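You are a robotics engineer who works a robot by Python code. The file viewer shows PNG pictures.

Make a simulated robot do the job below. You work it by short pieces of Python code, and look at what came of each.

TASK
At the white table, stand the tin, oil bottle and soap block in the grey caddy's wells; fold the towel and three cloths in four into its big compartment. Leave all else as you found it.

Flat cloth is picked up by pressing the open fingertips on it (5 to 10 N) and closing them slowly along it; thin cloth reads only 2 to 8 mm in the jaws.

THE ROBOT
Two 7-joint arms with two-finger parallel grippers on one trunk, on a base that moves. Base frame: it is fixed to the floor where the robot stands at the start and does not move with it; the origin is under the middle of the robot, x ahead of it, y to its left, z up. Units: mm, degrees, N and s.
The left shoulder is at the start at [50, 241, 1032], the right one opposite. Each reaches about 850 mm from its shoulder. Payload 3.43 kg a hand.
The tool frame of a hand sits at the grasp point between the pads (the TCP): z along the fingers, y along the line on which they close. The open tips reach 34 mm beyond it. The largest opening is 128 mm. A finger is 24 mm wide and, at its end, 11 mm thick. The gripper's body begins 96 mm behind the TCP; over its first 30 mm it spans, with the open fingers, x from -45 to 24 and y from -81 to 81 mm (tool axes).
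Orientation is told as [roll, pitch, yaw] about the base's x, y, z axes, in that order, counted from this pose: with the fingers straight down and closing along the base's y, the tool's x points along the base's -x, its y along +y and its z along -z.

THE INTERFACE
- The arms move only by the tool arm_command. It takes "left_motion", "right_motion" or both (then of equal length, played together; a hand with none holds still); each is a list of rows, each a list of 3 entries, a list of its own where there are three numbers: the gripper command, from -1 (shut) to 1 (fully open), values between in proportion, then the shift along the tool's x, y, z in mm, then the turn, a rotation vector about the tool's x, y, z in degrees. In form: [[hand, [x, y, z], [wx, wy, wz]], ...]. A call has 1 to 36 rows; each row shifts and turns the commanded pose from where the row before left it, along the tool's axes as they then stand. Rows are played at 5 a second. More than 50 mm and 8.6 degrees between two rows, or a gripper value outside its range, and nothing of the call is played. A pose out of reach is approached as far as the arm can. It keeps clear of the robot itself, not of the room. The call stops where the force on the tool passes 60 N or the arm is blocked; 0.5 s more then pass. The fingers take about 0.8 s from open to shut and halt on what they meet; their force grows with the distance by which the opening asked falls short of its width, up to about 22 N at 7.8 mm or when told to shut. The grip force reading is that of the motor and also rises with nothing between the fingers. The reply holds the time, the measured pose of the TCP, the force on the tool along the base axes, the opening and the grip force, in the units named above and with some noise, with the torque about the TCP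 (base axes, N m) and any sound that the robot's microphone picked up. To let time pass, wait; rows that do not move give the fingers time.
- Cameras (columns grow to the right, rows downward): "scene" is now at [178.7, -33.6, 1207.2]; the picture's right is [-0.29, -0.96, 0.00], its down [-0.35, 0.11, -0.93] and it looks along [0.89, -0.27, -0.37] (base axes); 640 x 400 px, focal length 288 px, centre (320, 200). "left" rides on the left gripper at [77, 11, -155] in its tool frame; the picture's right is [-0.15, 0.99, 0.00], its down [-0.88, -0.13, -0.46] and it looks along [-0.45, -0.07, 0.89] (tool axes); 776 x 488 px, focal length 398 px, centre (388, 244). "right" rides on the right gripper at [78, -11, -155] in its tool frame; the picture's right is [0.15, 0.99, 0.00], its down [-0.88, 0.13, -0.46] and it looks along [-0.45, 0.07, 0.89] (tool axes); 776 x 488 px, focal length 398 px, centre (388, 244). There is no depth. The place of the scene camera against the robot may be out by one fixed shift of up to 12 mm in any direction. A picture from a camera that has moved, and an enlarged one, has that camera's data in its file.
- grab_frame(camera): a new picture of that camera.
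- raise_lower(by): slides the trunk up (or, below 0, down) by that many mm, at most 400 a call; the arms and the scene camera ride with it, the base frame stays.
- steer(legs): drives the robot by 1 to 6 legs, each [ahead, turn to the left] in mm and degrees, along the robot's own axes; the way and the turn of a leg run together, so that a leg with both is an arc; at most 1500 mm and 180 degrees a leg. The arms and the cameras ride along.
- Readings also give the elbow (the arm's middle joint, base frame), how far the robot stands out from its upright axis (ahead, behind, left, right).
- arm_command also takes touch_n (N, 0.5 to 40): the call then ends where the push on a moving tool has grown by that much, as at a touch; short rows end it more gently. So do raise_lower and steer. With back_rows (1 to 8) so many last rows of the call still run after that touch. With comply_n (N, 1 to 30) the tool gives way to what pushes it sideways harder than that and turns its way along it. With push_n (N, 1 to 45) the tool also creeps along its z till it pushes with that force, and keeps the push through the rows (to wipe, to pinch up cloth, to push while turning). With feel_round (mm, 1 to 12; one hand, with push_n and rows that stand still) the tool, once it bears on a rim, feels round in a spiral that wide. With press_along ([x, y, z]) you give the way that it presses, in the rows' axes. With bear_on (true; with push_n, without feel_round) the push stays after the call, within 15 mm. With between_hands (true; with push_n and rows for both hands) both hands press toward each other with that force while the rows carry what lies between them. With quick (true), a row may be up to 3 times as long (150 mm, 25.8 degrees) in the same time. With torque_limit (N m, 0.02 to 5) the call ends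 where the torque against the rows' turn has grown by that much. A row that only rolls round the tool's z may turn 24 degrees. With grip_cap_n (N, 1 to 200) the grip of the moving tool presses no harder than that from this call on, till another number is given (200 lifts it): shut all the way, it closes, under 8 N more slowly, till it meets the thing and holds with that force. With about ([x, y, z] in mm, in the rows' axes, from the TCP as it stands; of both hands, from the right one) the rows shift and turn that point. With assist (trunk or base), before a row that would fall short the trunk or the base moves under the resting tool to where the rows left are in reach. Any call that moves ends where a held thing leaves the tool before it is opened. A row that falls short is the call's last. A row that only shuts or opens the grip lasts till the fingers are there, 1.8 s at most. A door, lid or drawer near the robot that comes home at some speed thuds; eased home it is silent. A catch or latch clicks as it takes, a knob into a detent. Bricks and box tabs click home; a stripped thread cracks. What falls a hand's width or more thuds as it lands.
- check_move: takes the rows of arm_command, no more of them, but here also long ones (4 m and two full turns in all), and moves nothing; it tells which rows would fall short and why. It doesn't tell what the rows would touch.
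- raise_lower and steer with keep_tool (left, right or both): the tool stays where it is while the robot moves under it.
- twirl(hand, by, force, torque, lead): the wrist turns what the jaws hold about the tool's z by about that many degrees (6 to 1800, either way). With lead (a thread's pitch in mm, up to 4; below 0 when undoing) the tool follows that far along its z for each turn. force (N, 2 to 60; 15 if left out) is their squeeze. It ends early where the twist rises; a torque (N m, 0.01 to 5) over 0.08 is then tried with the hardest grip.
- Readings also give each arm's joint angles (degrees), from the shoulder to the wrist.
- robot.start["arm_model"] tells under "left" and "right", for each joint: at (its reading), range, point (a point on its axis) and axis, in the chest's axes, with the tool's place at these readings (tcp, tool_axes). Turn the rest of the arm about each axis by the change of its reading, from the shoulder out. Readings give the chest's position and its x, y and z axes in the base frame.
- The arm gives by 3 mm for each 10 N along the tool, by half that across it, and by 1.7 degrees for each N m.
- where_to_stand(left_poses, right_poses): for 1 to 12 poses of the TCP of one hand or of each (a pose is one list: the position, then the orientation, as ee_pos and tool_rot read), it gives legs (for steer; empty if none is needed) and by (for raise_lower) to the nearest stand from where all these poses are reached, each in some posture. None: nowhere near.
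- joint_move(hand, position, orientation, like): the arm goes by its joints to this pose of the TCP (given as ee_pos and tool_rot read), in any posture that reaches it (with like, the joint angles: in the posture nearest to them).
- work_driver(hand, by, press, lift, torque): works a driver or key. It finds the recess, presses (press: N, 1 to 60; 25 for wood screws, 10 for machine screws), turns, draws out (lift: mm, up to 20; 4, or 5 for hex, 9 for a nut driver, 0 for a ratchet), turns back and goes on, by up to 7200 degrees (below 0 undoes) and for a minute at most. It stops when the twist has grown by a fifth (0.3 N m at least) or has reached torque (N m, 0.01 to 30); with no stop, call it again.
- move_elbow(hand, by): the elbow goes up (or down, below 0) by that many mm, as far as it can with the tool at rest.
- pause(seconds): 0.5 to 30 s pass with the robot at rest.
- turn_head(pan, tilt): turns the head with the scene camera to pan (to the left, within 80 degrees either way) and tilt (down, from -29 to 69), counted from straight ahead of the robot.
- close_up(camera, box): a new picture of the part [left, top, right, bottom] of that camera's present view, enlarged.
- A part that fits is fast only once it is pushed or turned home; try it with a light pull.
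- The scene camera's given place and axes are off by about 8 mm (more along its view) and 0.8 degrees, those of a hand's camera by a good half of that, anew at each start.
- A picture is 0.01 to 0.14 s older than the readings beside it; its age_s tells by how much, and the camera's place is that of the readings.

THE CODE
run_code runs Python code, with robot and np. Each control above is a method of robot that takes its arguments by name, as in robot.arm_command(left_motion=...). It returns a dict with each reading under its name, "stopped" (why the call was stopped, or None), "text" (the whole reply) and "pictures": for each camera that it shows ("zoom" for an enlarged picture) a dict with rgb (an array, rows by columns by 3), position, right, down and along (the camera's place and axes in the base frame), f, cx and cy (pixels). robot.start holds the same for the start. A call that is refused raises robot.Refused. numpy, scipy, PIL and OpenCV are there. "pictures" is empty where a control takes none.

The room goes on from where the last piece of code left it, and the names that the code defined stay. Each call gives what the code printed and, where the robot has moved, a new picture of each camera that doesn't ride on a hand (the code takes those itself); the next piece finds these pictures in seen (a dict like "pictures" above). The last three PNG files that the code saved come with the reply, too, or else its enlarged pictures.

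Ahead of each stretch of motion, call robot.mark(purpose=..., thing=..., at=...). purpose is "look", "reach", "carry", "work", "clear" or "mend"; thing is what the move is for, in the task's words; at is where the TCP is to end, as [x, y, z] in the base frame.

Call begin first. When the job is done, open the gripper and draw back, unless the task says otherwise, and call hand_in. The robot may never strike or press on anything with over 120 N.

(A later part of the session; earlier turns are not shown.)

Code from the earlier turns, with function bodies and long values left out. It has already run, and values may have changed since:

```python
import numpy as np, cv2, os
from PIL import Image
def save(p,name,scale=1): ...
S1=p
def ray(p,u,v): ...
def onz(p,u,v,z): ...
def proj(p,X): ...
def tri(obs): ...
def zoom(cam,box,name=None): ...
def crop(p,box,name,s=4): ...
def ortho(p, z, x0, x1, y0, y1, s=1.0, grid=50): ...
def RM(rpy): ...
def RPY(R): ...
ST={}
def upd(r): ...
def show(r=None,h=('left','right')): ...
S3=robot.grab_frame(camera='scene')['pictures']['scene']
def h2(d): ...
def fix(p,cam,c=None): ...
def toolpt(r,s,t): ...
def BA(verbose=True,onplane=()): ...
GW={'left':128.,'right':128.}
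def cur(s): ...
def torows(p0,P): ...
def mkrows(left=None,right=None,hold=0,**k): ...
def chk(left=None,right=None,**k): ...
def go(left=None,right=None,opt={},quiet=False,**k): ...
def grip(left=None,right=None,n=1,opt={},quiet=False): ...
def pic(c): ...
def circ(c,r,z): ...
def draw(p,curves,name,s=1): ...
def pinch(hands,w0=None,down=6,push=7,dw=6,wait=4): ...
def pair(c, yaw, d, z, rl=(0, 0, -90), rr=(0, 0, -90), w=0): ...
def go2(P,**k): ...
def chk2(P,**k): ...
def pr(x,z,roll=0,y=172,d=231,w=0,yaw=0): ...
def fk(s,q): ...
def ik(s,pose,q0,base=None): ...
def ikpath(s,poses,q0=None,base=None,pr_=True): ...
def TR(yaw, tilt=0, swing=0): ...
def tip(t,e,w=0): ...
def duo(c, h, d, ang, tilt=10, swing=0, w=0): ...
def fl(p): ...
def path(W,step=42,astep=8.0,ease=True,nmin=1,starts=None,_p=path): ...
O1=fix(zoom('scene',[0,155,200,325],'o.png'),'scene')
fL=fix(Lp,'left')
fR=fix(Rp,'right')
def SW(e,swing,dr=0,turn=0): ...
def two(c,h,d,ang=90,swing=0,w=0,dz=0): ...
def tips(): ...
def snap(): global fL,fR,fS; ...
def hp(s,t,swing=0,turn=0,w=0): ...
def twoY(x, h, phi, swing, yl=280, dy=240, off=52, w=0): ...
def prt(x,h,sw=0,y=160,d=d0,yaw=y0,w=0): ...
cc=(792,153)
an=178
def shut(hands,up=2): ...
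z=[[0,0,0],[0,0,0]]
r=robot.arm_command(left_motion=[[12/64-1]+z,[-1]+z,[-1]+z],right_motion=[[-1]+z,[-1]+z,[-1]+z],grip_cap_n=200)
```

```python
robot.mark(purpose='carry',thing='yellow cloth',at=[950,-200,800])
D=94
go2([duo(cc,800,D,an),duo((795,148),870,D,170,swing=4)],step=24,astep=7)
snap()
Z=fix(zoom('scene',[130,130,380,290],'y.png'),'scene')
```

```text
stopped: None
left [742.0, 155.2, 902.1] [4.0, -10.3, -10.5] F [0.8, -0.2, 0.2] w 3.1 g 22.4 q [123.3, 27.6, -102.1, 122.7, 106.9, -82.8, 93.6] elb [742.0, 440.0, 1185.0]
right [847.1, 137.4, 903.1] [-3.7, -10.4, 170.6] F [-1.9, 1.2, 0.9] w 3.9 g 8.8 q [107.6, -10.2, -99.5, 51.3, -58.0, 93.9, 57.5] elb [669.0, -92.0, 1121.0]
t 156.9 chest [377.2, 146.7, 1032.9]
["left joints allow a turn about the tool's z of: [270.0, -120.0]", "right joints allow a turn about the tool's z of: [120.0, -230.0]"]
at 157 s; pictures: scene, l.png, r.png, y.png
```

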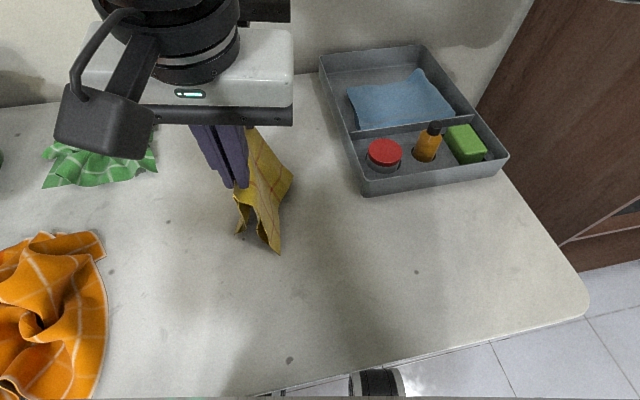

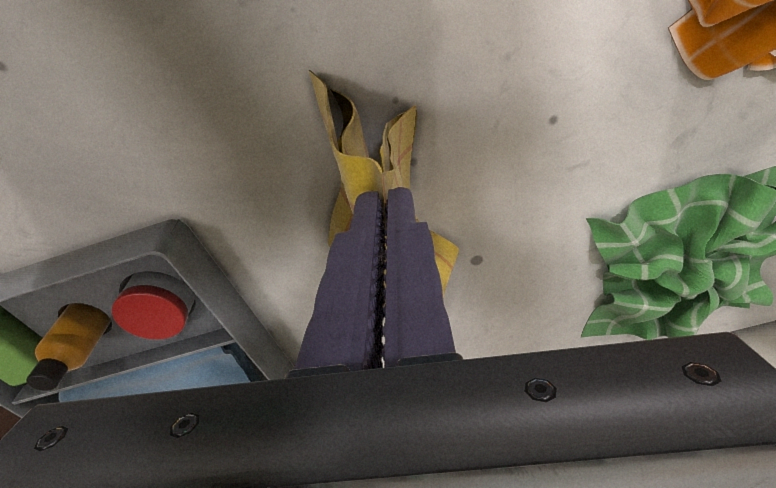

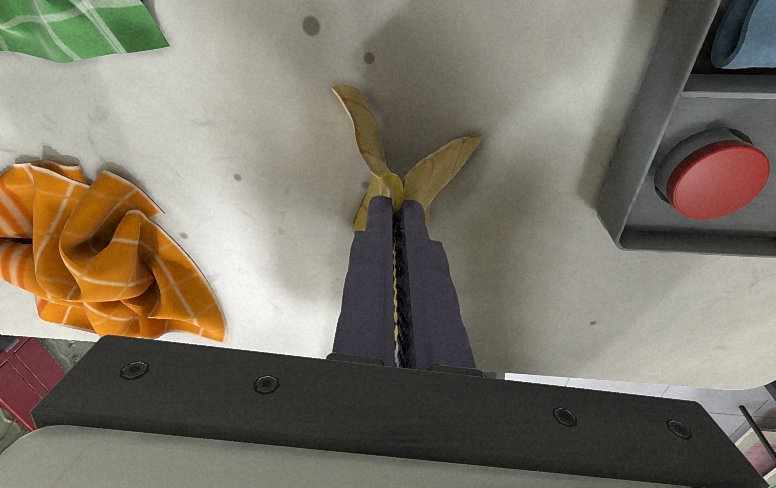

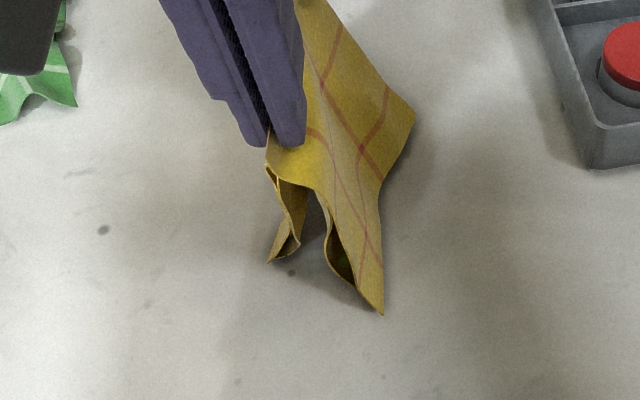

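```python
P=[duo((830,115),925,D,138,swing=16),duo((915,20),940,D,104,swing=30),duo((1000,-110),935,D,89,swing=38),duo((1060,-150),915,D,89,swing=40)]
c=chk2(P)
if 'every row' in c['text']:
    go2(P,step=34,astep=7)
snap()
Z=fix(zoom('scene',[300,0,520,138],'y.png'),'scene')
```

```text
16 rows: every row is in reach
stopped: None
left [1038.0, -96.9, 939.8] [40.3, -7.5, -97.8] F [1.2, 0.5, 0.4] w 3.1 g 22.0 q [103.4, -16.2, -100.8, 33.8, 78.1, -65.1, -26.4] elb [734.0, 203.0, 1097.0]
right [1036.4, -202.2, 940.6] [-40.9, -7.6, 95.5] F [-0.1, -1.6, 1.3] w 3.5 g 7.8 q [108.1, 32.5, -107.6, 63.8, -74.6, 48.6, 103.8] elb [591.0, -305.0, 1112.0]
t 161.6 chest [377.1, 146.8, 1032.9]
["left joints allow a turn about the tool's z of: [140.0, -200.0]", "right joints allow a turn about the tool's z of: [70.0, -270.0]"]
at 165 s; pictures: scene, l.png, r.png, y.png
```

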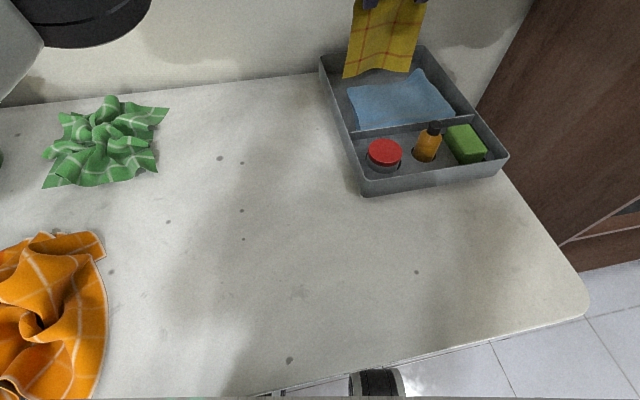

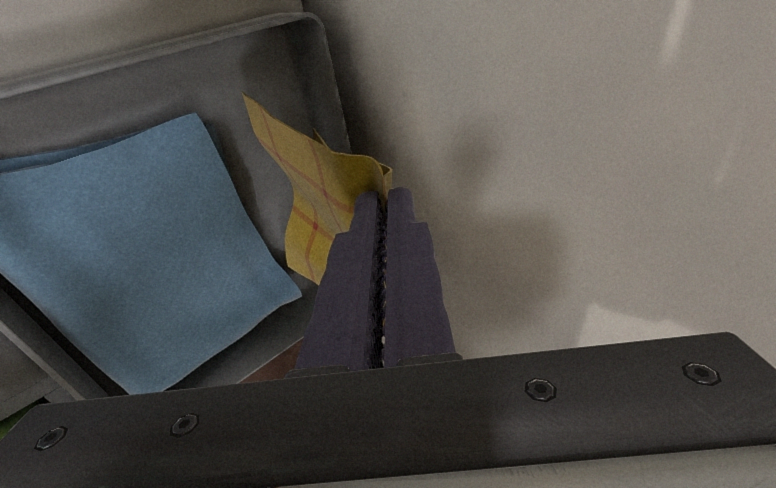

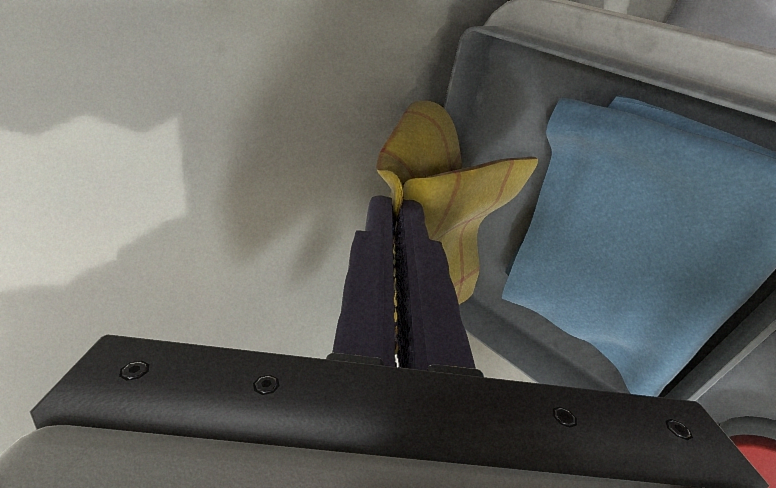

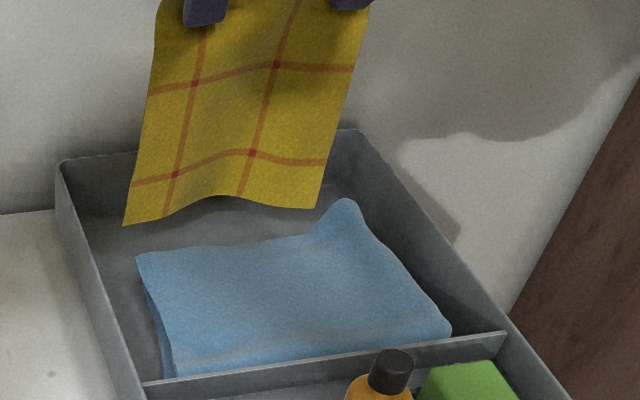

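```python
print('near L',tri([(fL,243,95),(Z,122,226)]),'near R',tri([(fR,538,158),(Z,317,208)]))
print('blue FL',tri([(fL,196,113),(Z,135,256),(fR,503,298)]),'FR',tri([(fL,301,294),(Z,351,199),(fR,560,101)]))
print(tips())
```

```text
near L (array([1060.05,  -64.92,  770.77]), [0.8, 0.8]) near R (array([1037.91, -205.13,  780.84]), [1.9, 1.9])
blue FL (array([1026.69,  -65.62,  768.33]), [1.0, 0.9, 0.4]) FR (array([1042.85, -240.34,  776.31]), [1.0, 3.6, 2.9])
{'left': array([1059.33, -103.24,  914.09]), 'right': array([1058.23, -196.68,  915.13])}
at 165 s; pictures: none, as the robot has not moved
```

```python
CY=-158
P=[duo((1080,CY),898,D,89,swing=42),duo((1074,CY),884,D,89,swing=42),duo((1035,CY),872,D,89,swing=42),duo((990,CY),848,D,89,swing=40)]
c=chk2(P)
if 'every row' in c['text']:
    go2(P,step=18)
snap()
Z=fix(zoom('scene',[300,10,520,148],'y.png'),'scene')
```

```text
5 rows: left hand would fall short: row 1 (row 1: the arm would meet the robot's body; short by 15.0 mm and 1.0 degrees; another posture of the arm reaches the last pose; with assist the robot looks for a place from which the rows are in reach)
at 165 s; pictures: scene, l.png, r.png, y.png
```

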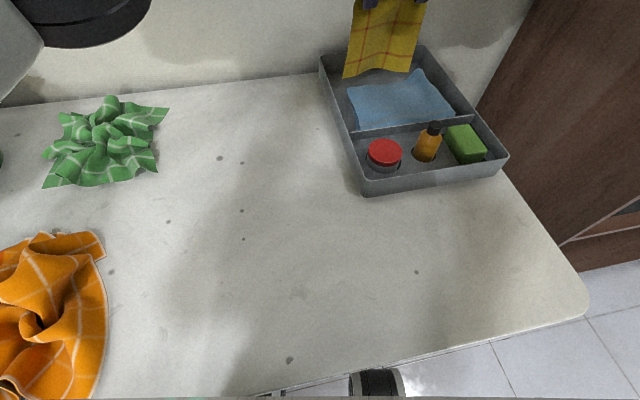

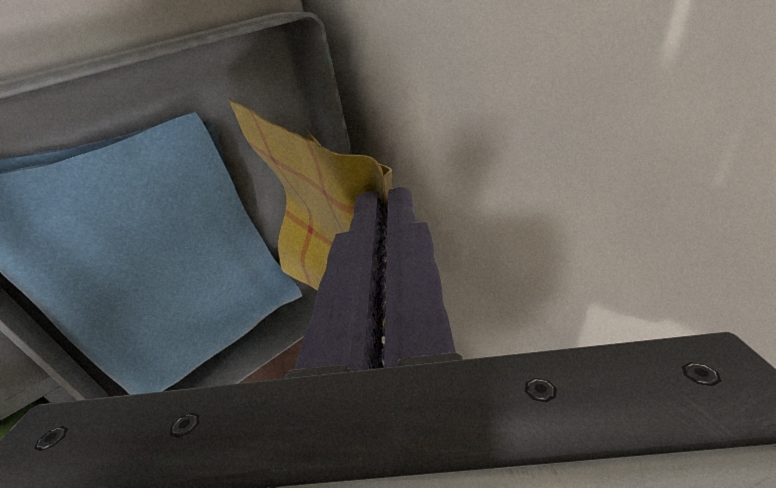

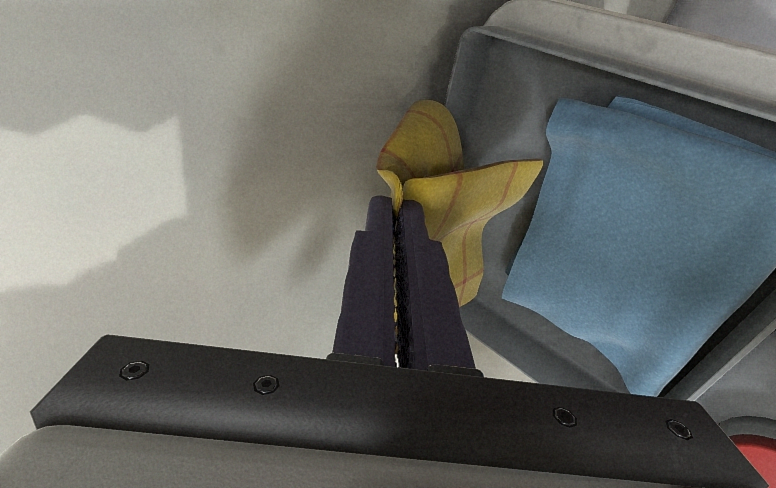

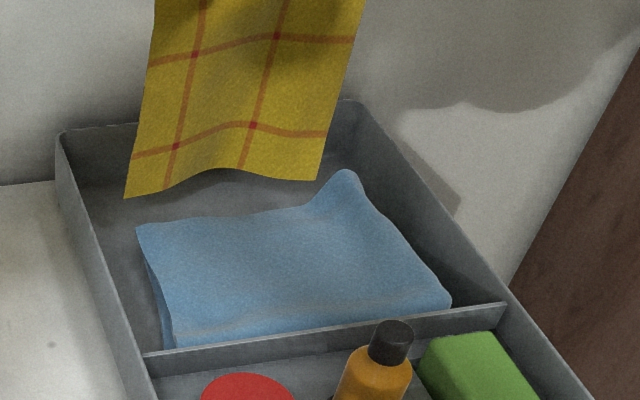

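```python
CY=-151
P=[duo((1072,CY),897,D,89,swing=46),duo((1066,CY),884,D,89,swing=46),duo((1030,CY-2),872,D,89,swing=44),duo((988,CY-4),848,D,89,swing=42)]
c=chk2(P,step=18)
if 'every row' in c['text']:
    go2(P,step=18)
snap()
Z=fix(zoom('scene',[300,10,520,148],'y.png'),'scene')
```

```text
8 rows: every row is in reach
stopped: None
left [966.5, -102.5, 873.3] [42.5, -7.5, -97.6] F [1.7, -1.7, 0.0] w 3.1 g 22.2 q [104.6, -10.9, -109.7, 62.4, 70.0, -64.3, 1.5] elb [748.0, 230.0, 1102.0]
right [965.0, -208.0, 874.1] [-42.2, -7.5, 95.5] F [-1.2, -0.1, 0.8] w 3.5 g 7.7 q [110.1, 46.3, -116.9, 89.4, -89.0, 37.0, 120.3] elb [535.0, -355.0, 1103.0]
t 166.5 chest [377.1, 146.7, 1033.2]
["left joints allow a turn about the tool's z of: [170.0, -190.0]", "right joints allow a turn about the tool's z of: [50.0, -290.0]"]
at 167 s; pictures: scene, l.png, r.png, y.png
```

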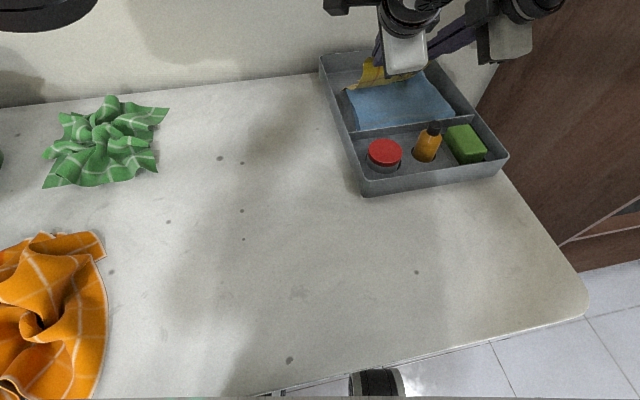

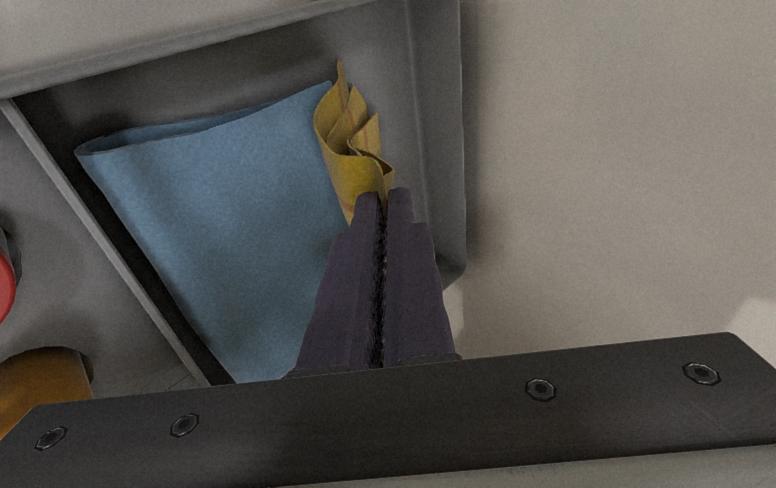

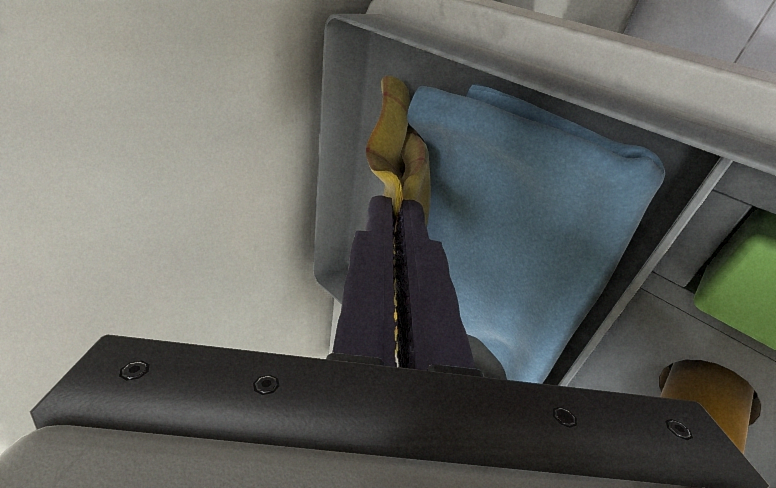

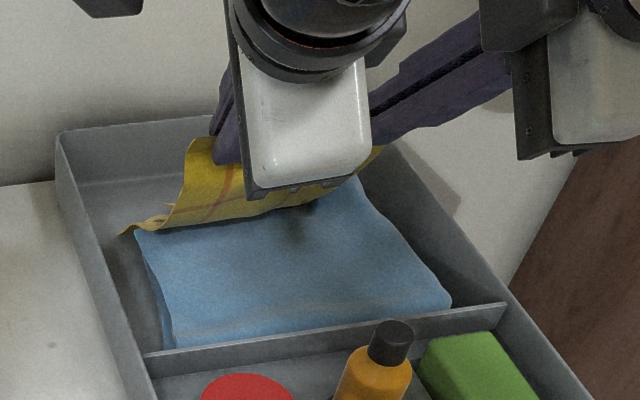

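```python
P=[duo((950,-155),822,D,89,swing=40),duo((916,-155),784,D,89,swing=36)]
c=chk2(P,step=18)
if 'every row' in c['text']:
    go2(P,step=18)
snap()
Z=fix(zoom('scene',[300,10,520,148],'y.png'),'scene')
```

```text
7 rows: every row is in reach
stopped: None
left [897.8, -102.5, 810.6] [36.5, -8.1, -97.0] F [1.2, -1.1, 2.8] w 3.1 g 22.0 q [101.4, -10.9, -110.9, 72.9, 68.7, -66.0, 12.2] elb [752.0, 229.0, 1086.0]
right [895.3, -208.0, 810.7] [-36.5, -8.1, 95.1] F [-1.6, 0.2, 1.7] w 3.5 g 7.9 q [109.7, 53.7, -122.5, 102.1, -96.8, 36.4, 127.7] elb [502.0, -376.0, 1090.0]
t 168.7 chest [377.2, 146.7, 1033.2]
["left joints allow a turn about the tool's z of: [180.0, -190.0]", "right joints allow a turn about the tool's z of: [40.0, -300.0]"]
at 169 s; pictures: scene, l.png, r.png, y.png
```

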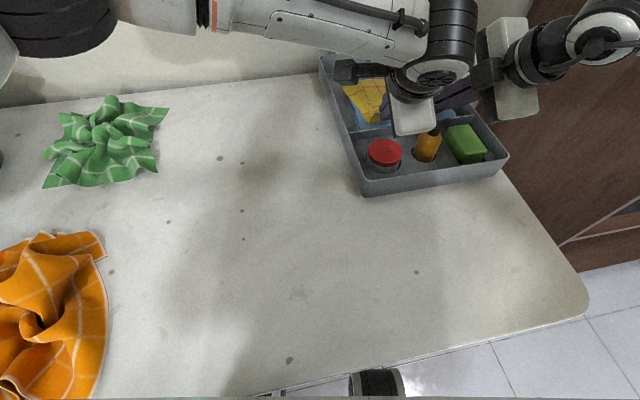

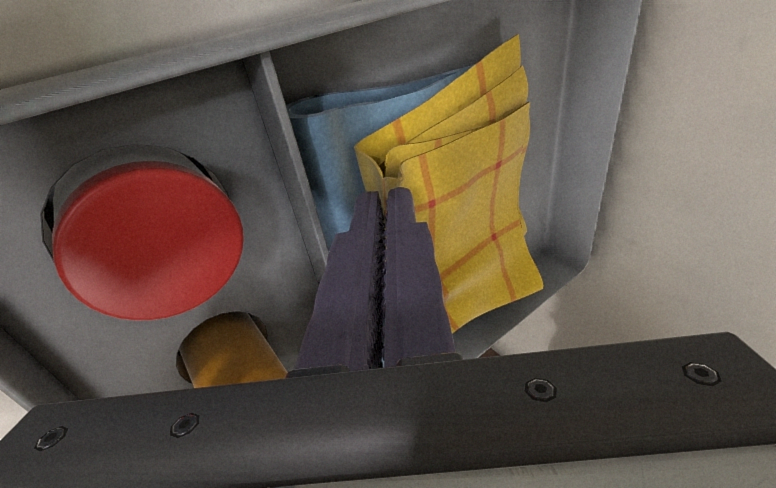

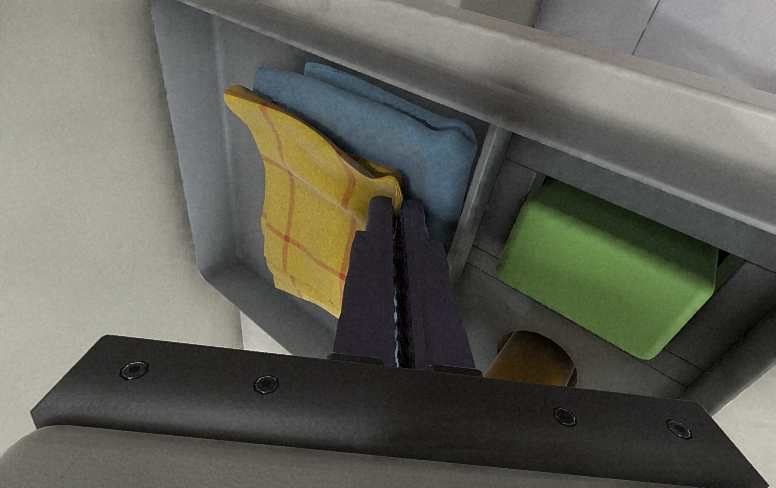

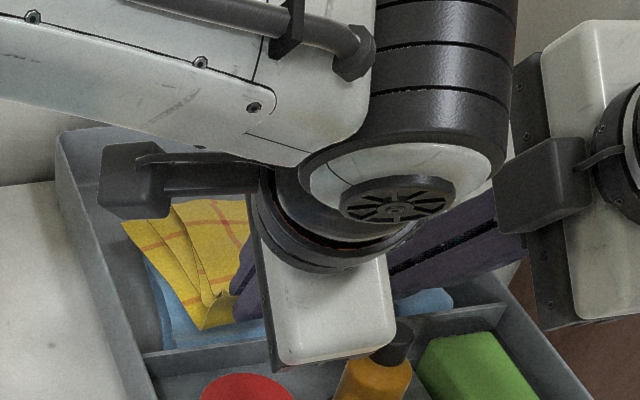

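```python
zl=fix(zoom('left',[340,10,600,340],'l.png'),'left');zr=fix(zoom('right',[200,60,430,330],'r.png'),'right')
Z=fix(zoom('scene',[330,62,410,125],'y.png'),'scene')
```

```text
at 169 s; pictures: l.png, r.png, y.png
```

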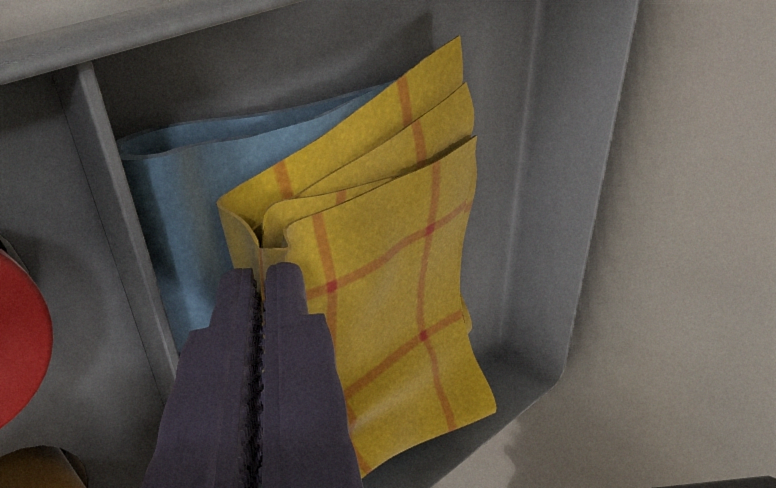

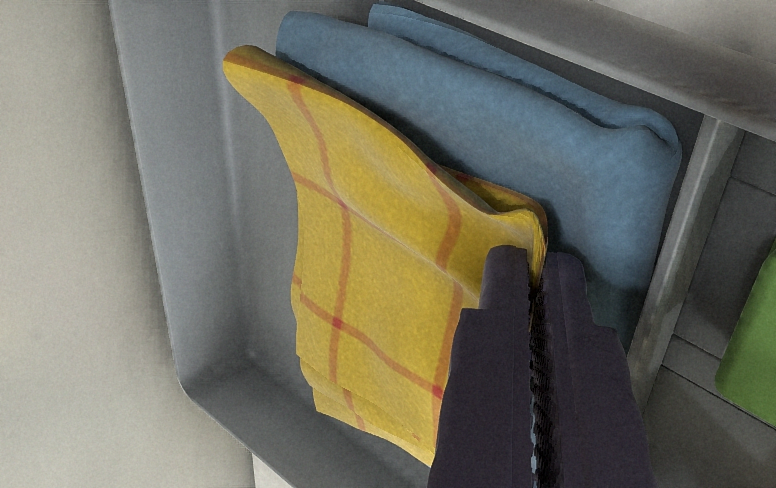

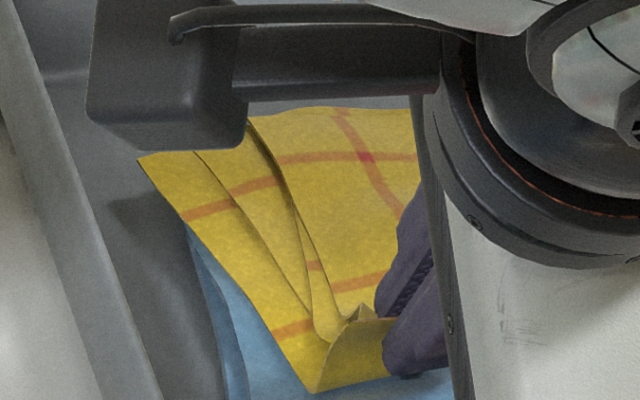

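```python
print(tri([(zl,461,36),(Z,137,158),(zr,316,410)]))
print(tri([(zl,467,82),(zr,303,383)]),tri([(zl,477,137),(zr,300,354)]))
print('topR',tri([(zl,496,411),(zr,235,50)]),'cross',tri([(zl,430,230),(zr,337,324),(Z,366,157)]))
```

```text
(array([1034.13,  -57.05,  768.1 ]), [1.0, 0.9, 0.3])
(array([1036.92,  -75.11,  771.13]), [1.6, 1.6]) (array([1035.7 ,  -96.15,  775.44]), [0.5, 0.5])
topR (array([1031.79, -236.59,  797.76]), [2.0, 2.0]) cross (array([1010.03, -127.26,  774.17]), [0.7, 0.3, 0.7])
at 169 s; pictures: none, as the robot has not moved
```

```python
print('basin rim',tri([(fix(S1,'scene'),229.5,80),(fix(S3,'scene'),101.5,25)]),[onz(fix(S3,'scene'),*q,895) for q in[(100,30),(60,68),(20,105),(0,115)]],[onz(fix(S1,'scene'),*q,895) for q in[(229,82),(205,97),(185,109),(150,108)]])
robot.mark(purpose='clear',thing='yellow cloth',at=[790,-200,920])
go2([duo((916,-155),787,D,89,swing=36,w=22)],nmin=3,quiet=True)
P=[duo((903,-155),812,D+4,89,swing=34,w=24),duo((870,-140),875,D+40,89,swing=20,w=30),duo((790,-40),890,D+110,89,tilt=4,swing=4,w=34)]
c=chk2(P)
if 'every row' in c['text']:
    go2(P)
snap()
Z=fix(zoom('scene',[300,30,520,168],'y.png'),'scene')
```

```text
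basin rim (array([973.38, 512.17, 908.85]), [3.9, 3.9]) [array([982.09, 522.2 , 895.  ]), array([872.05, 531.94, 895.  ]), array([788.91, 540.64, 895.  ]), array([769.27, 554.07, 895.  ])] [array([1003.59,  537.37,  895.  ]), array([861.15, 532.5 , 895.  ]), array([769.27, 531.3 , 895.  ]), array([751.72, 620.18, 895.  ])]
["left joints allow a turn about the tool's z of: [180.0, -190.0]", "right joints allow a turn about the tool's z of: [40.0, -300.0]"]
8 rows: every row is in reach
stopped: None
left [789.4, 64.6, 924.7] [3.9, -4.3, -91.3] F [1.4, -1.2, 1.7] w 32.4 g 0.0 q [111.0, 18.1, -91.4, 98.1, 106.4, -88.1, 2.0] elb [771.0, 382.1, 1141.0]
right [786.0, -144.4, 924.4] [-3.8, -3.8, 89.2] F [0.5, -0.2, -0.3] w 32.8 g 0.2 q [127.6, 41.3, -117.2, 100.2, -62.5, 79.8, 128.9] elb [523.0, -331.0, 1176.0]
t 171.8 chest [377.2, 146.7, 1033.4]
["left joints allow a turn about the tool's z of: [170.0, -200.0]", "right joints allow a turn about the tool's z of: [50.0, -300.0]"]
at 172 s; pictures: scene, l.png, r.png, y.png
```

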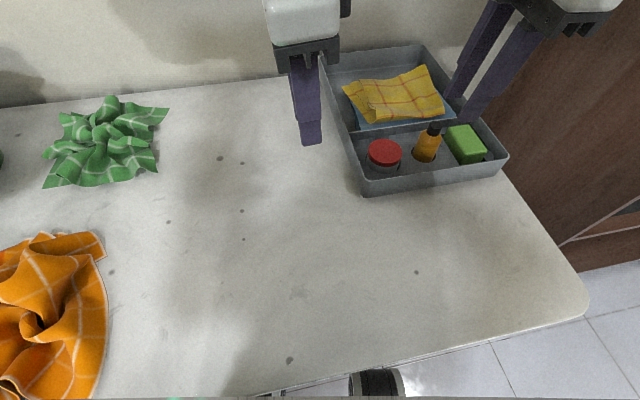

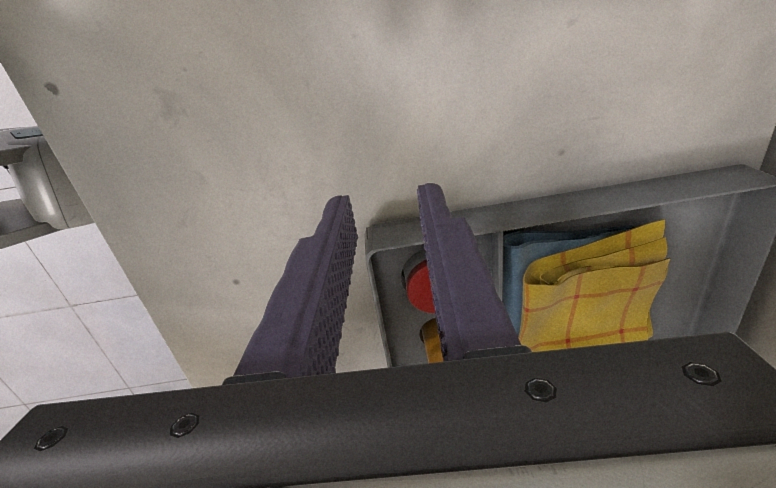

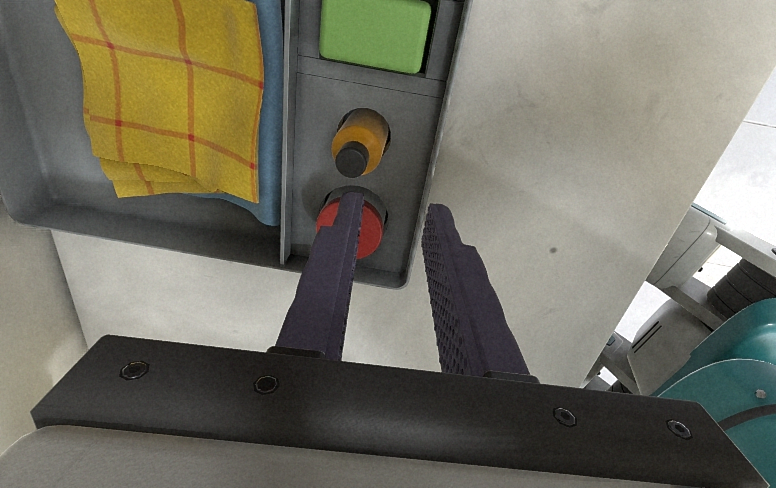

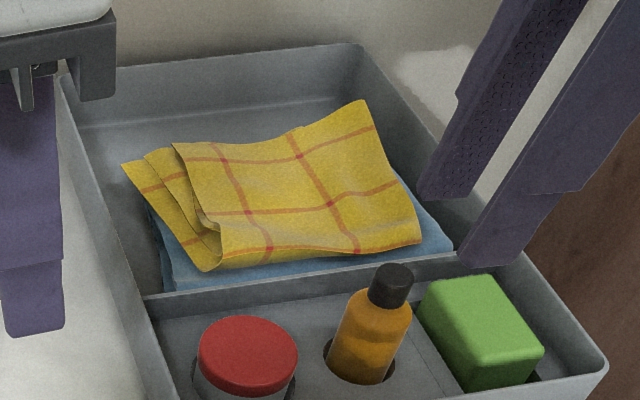

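```python
robot.mark(purpose='reach',thing='orange cloth',at=[630,555,777])
r=robot.steer(legs=[[-50,34]]);show(r);print(r['robot x, y, heading'])
snap()
```

```text
stopped: None
left [715.4, 307.5, 924.4] [3.8, -4.0, -56.4] F [-0.5, 0.4, -1.6] w 32.4 g 0.0 q [111.0, 17.8, -91.5, 97.7, 106.4, -88.3, 2.4] elb [521.0, 559.0, 1141.0]
right [830.0, 133.9, 924.5] [-3.8, -3.9, 123.6] F [-1.6, -0.6, -0.6] w 32.8 g 0.0 q [127.5, 41.2, -117.1, 100.1, -62.5, 79.8, 128.8] elb [718.0, -168.0, 1176.0]
t 173.9 chest [328.1, 142.6, 1033.5]
[328.0, 141.3, 21.4]
at 174 s; pictures: scene, l.png, r.png
```

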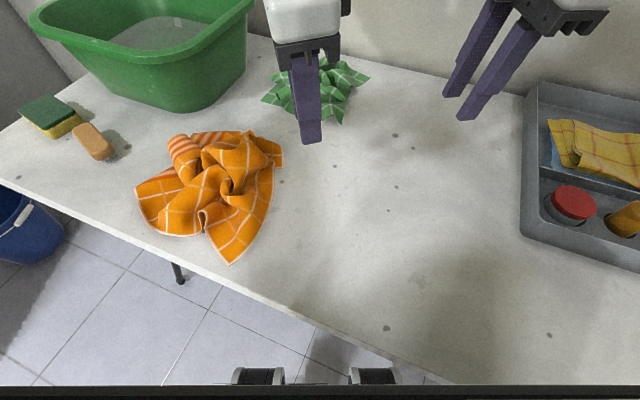

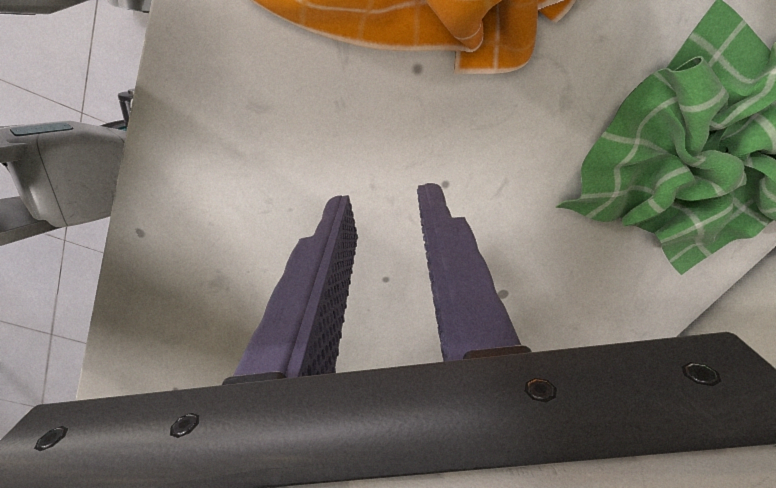

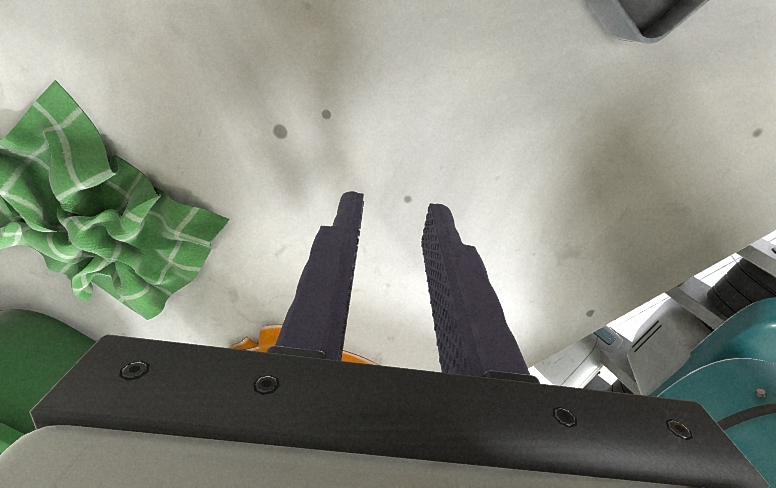

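```python
O2=fix(zoom('scene',[110,115,310,275],'y.png'),'scene')
a=ortho(O1,745,530,850,330,650,2.2);b=ortho(O2,745,530,850,330,650,2.2)
Image.fromarray(np.hstack([a,b])).save('o.png')
GL=fix(zoom('left',[540,0,776,290]),'left');GR=fix(zoom('right',[0,70,250,330]),'right')
```

```text
at 174 s; pictures: y.png, o.png
```

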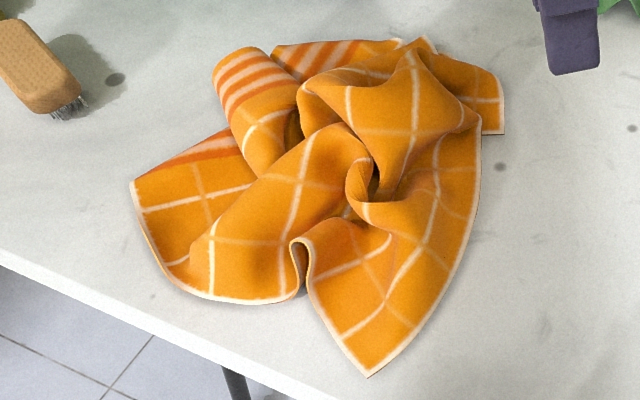

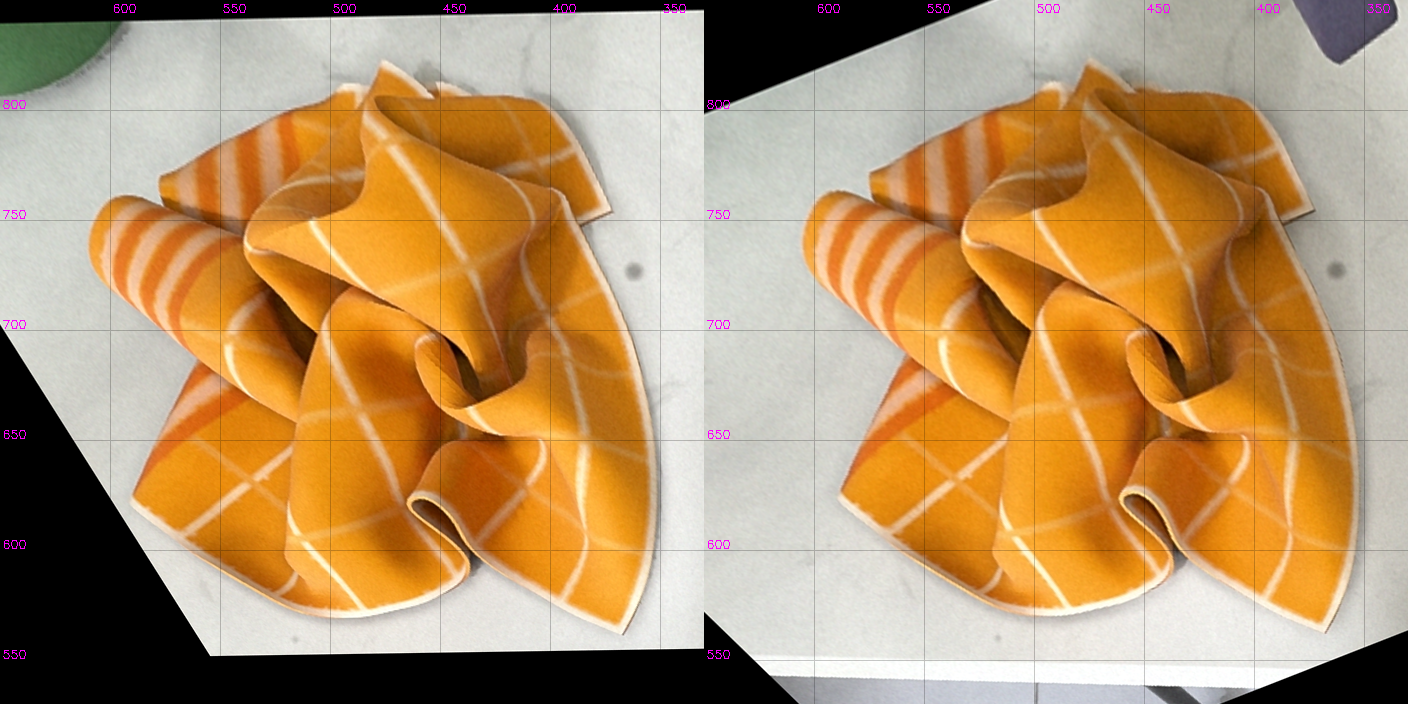

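```python
def pinch(hands,down=6,push=7,dw=7,wait=3,last=15):
    a={}
    n=max(1,int(round((max(GW[s] for s in hands)-last)/dw)))
    for s in hands:
        w=GW[s];g=w/64-1
        rows=[[g,[0,0,down/2],[0,0,0]]]*2+[[g,[0,0,0],[0,0,0]]]*wait
        rows+=[[float((w+(last-w)*(i+1)/n)/64-1),[0,0,0],[0,0,0]] for i in range(n)]+[[-1,[0,0,0],[0,0,0]]]*3
        a[s+'_motion']=rows;GW[s]=0
    r=robot.arm_command(**a,push_n=push);show(r,hands)
    return r
Rw=[[740,215,900,0,0,-218,34],[610,360,850,0,0,-199,34],[587,384,805,0,0,-197,34],[587,384,782,0,0,-197,34]]
Lw=[[715,400,950,0,0,-50,34],[735,535,985,0,0,-30,34],[738,545,990,0,0,-25,34],[738,545,990,0,0,-25,34]]
c=chk(Lw,Rw)
```

```text
11 rows: every row is in reach
at 174 s; pictures: scene
```

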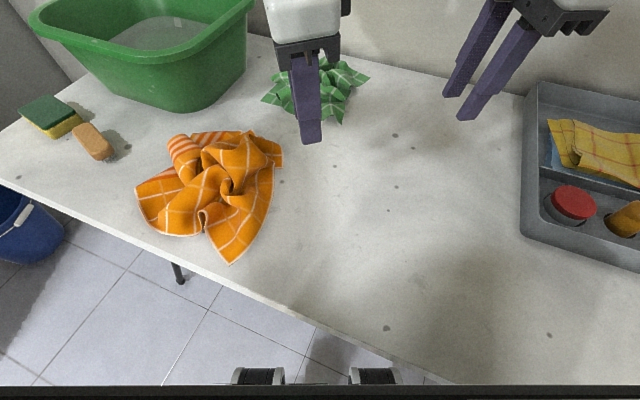

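```python
robot.mark(purpose='reach',thing='orange cloth',at=[587,384,777])
go(Lw,Rw)
save(pic('right'),'r0.png')
robot.mark(purpose='work',thing='orange cloth',at=[587,384,776])
pinch(['right'])
snap()
```

```text
stopped: None
left [737.7, 545.6, 990.1] [0.0, -0.2, -24.9] F [1.4, -0.2, 0.4] w 32.4 g 0.1 q [115.2, 33.8, -95.5, 72.5, 107.6, -104.1, -6.4] elb [457.0, 620.0, 1146.0]
right [587.0, 384.3, 781.3] [0.2, 0.0, 163.1] F [0.0, -0.1, 1.4] w 32.8 g 0.1 q [111.1, -14.2, -111.3, 88.3, -66.6, 65.9, 131.9] elb [688.0, 126.0, 1133.0]
t 176.5 chest [327.9, 143.0, 1033.6]
["left joints allow a turn about the tool's z of: [160.0, -180.0]", "right joints allow a turn about the tool's z of: [40.0, -300.0]"]
stopped: None
right [586.3, 384.5, 776.5] [-0.1, 0.0, 163.0] F [-1.1, -0.2, 7.0] w 5.9 g 2.3 q [110.7, -14.5, -111.8, 88.5, -67.2, 65.1, 132.4] elb [687.0, 127.0, 1131.0]
t 184.0 chest [327.7, 142.8, 1033.6]
at 184 s; pictures: scene, r0.png, l.png, r.png
```

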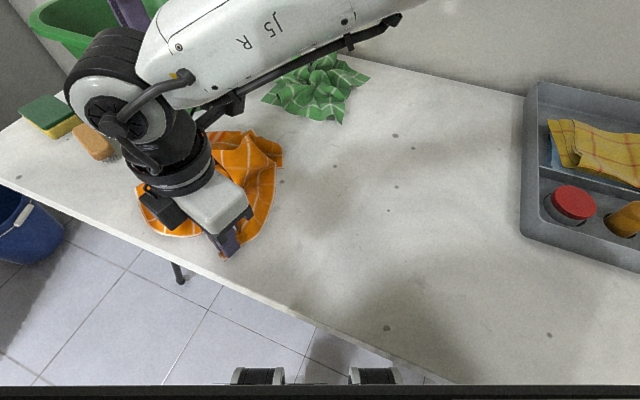

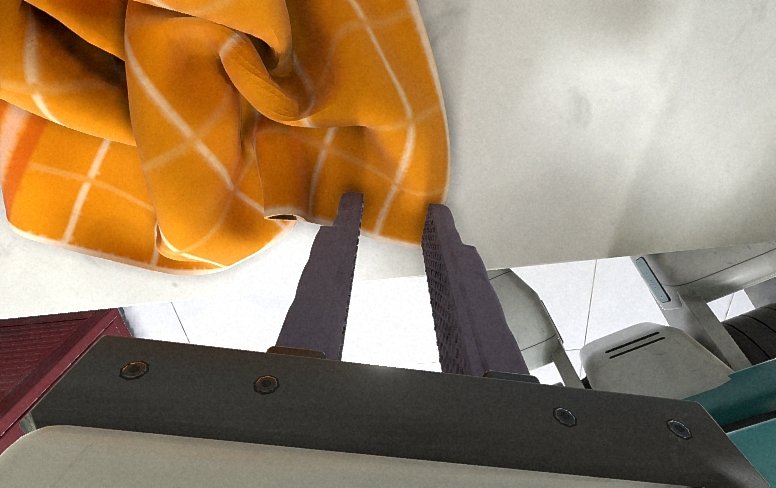

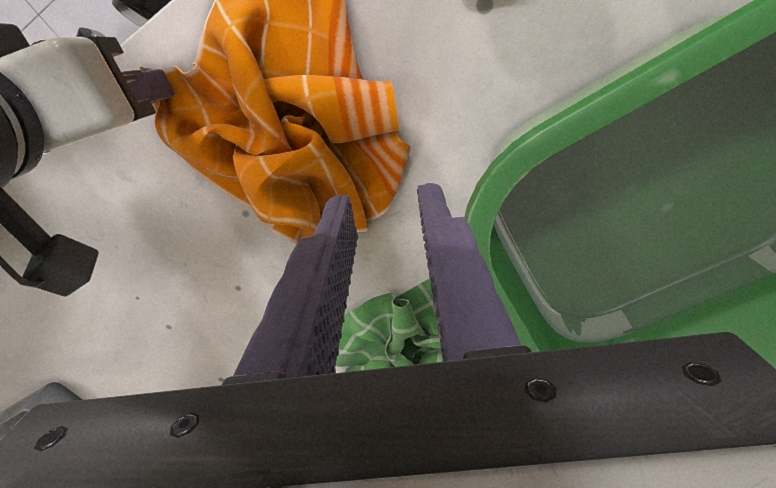

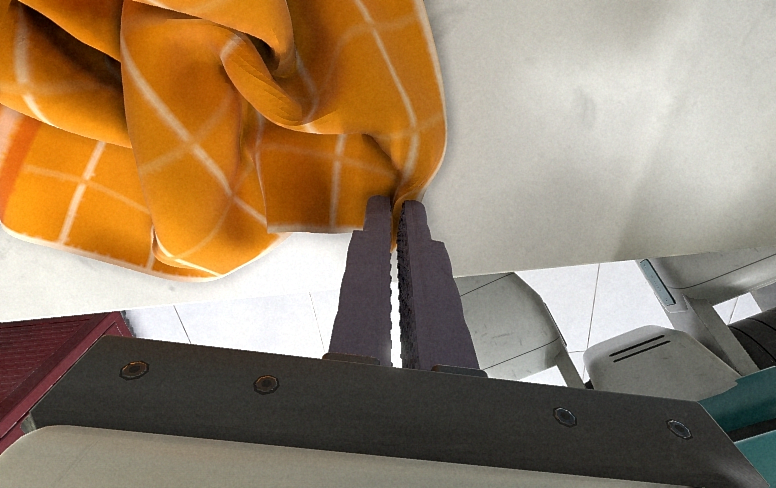

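```python
def reshut(hands):
    a={s+'_motion':[[(ST[s+'_width']+5)/64-1]+z,[-1]+z,[-1]+z] for s in hands}
    r=robot.arm_command(**a);show(r,hands)
z=[[0,0,0],[0,0,0]]
reshut(['right'])
if ST['right_grasp_force']>12:
    Rw=[[590,365,798,0,0,-192,0],[615,240,805,0,0,-145,0],[665,120,803,0,0,-105,0]]
    Lw=[[738,540,988,0,0,-27,34],[745,470,965,0,0,-50,34],[760,400,900,0,0,-95,34]]
    c=chk(Lw,Rw,step=28)
    if 'every' in c['text']:
        robot.mark(purpose='work',thing='orange cloth',at=[665,120,803])
        go(Lw,Rw,step=28)
snap()
```

```text
stopped: None
right [586.1, 384.5, 777.0] [-0.2, 0.0, 163.0] F [-0.4, 0.4, 0.7] w 3.5 g 4.4 q [110.8, -14.4, -111.7, 88.7, -67.2, 65.1, 132.5] elb [688.0, 127.0, 1132.0]
t 190.4 chest [327.9, 143.0, 1033.6]
at 190 s; pictures: scene, l.png, r.png
```

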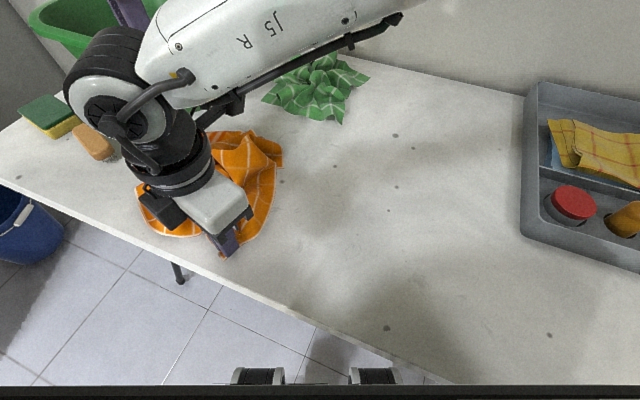

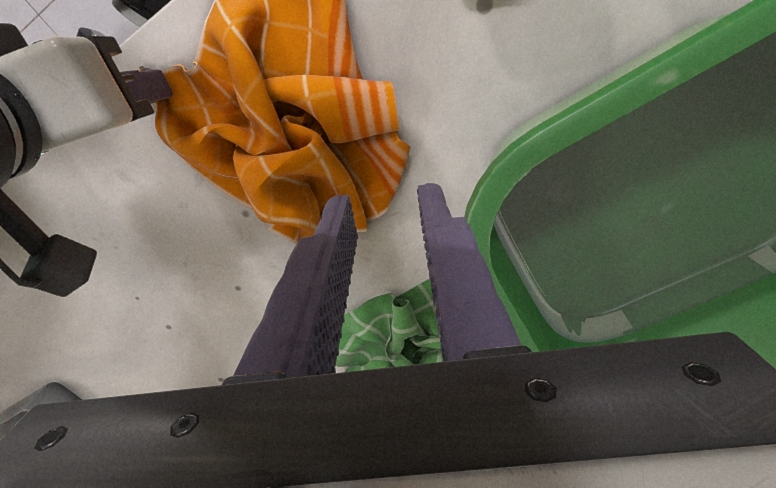

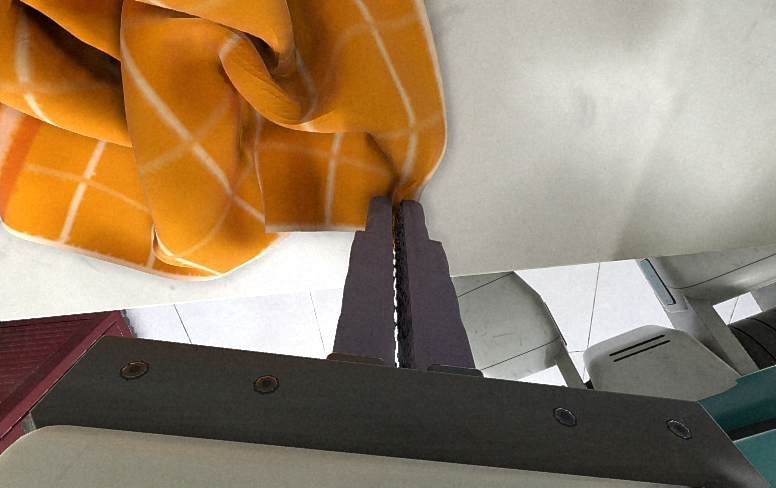

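```python
show()
Rw=[[590,365,798,0,0,-192,0],[615,240,805,0,0,-145,0],[665,120,803,0,0,-105,0]]
Lw=[[738,540,988,0,0,-27,34],[745,470,965,0,0,-50,34],[760,400,900,0,0,-95,34]]
c=chk(Lw,Rw,step=28)
if 'every' in c['text']:
    robot.mark(purpose='work',thing='orange cloth',at=[665,120,803])
    go(Lw,Rw,step=28)
snap()
```

```text
left [737.7, 545.4, 990.0] [0.0, -0.2, -25.0] F [1.4, -0.6, 0.2] w 32.4 g 0.0 q [115.1, 33.8, -95.5, 72.6, 107.6, -104.1, -6.4] elb [457.0, 620.0, 1146.0]
right [586.1, 384.5, 777.0] [-0.2, 0.0, 163.0] F [-0.4, 0.4, 0.7] w 3.5 g 4.4 q [110.8, -14.4, -111.7, 88.7, -67.2, 65.1, 132.5] elb [688.0, 127.0, 1132.0]
t 190.4 chest [327.9, 143.0, 1033.6]
14 rows: every row is in reach
stopped: None
left [759.9, 399.5, 899.7] [-0.2, 0.1, -95.3] F [0.6, 0.1, 0.8] w 32.4 g 0.0 q [104.3, 21.0, -92.0, 82.4, 102.9, -95.1, -55.0] elb [520.0, 577.0, 1106.0]
right [666.1, 119.8, 800.0] [0.2, -0.4, -105.0] F [-1.7, 0.2, 0.7] w 3.5 g 4.4 q [115.1, 40.1, -115.3, 134.1, -81.7, 71.4, 34.7] elb [743.0, -153.0, 1131.0]
t 193.7 chest [327.9, 143.1, 1033.6]
["left joints allow a turn about the tool's z of: [110.0, -250.0]", "right joints allow a turn about the tool's z of: [140.0, -200.0]"]
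at 195 s; pictures: scene, l.png, r.png
```

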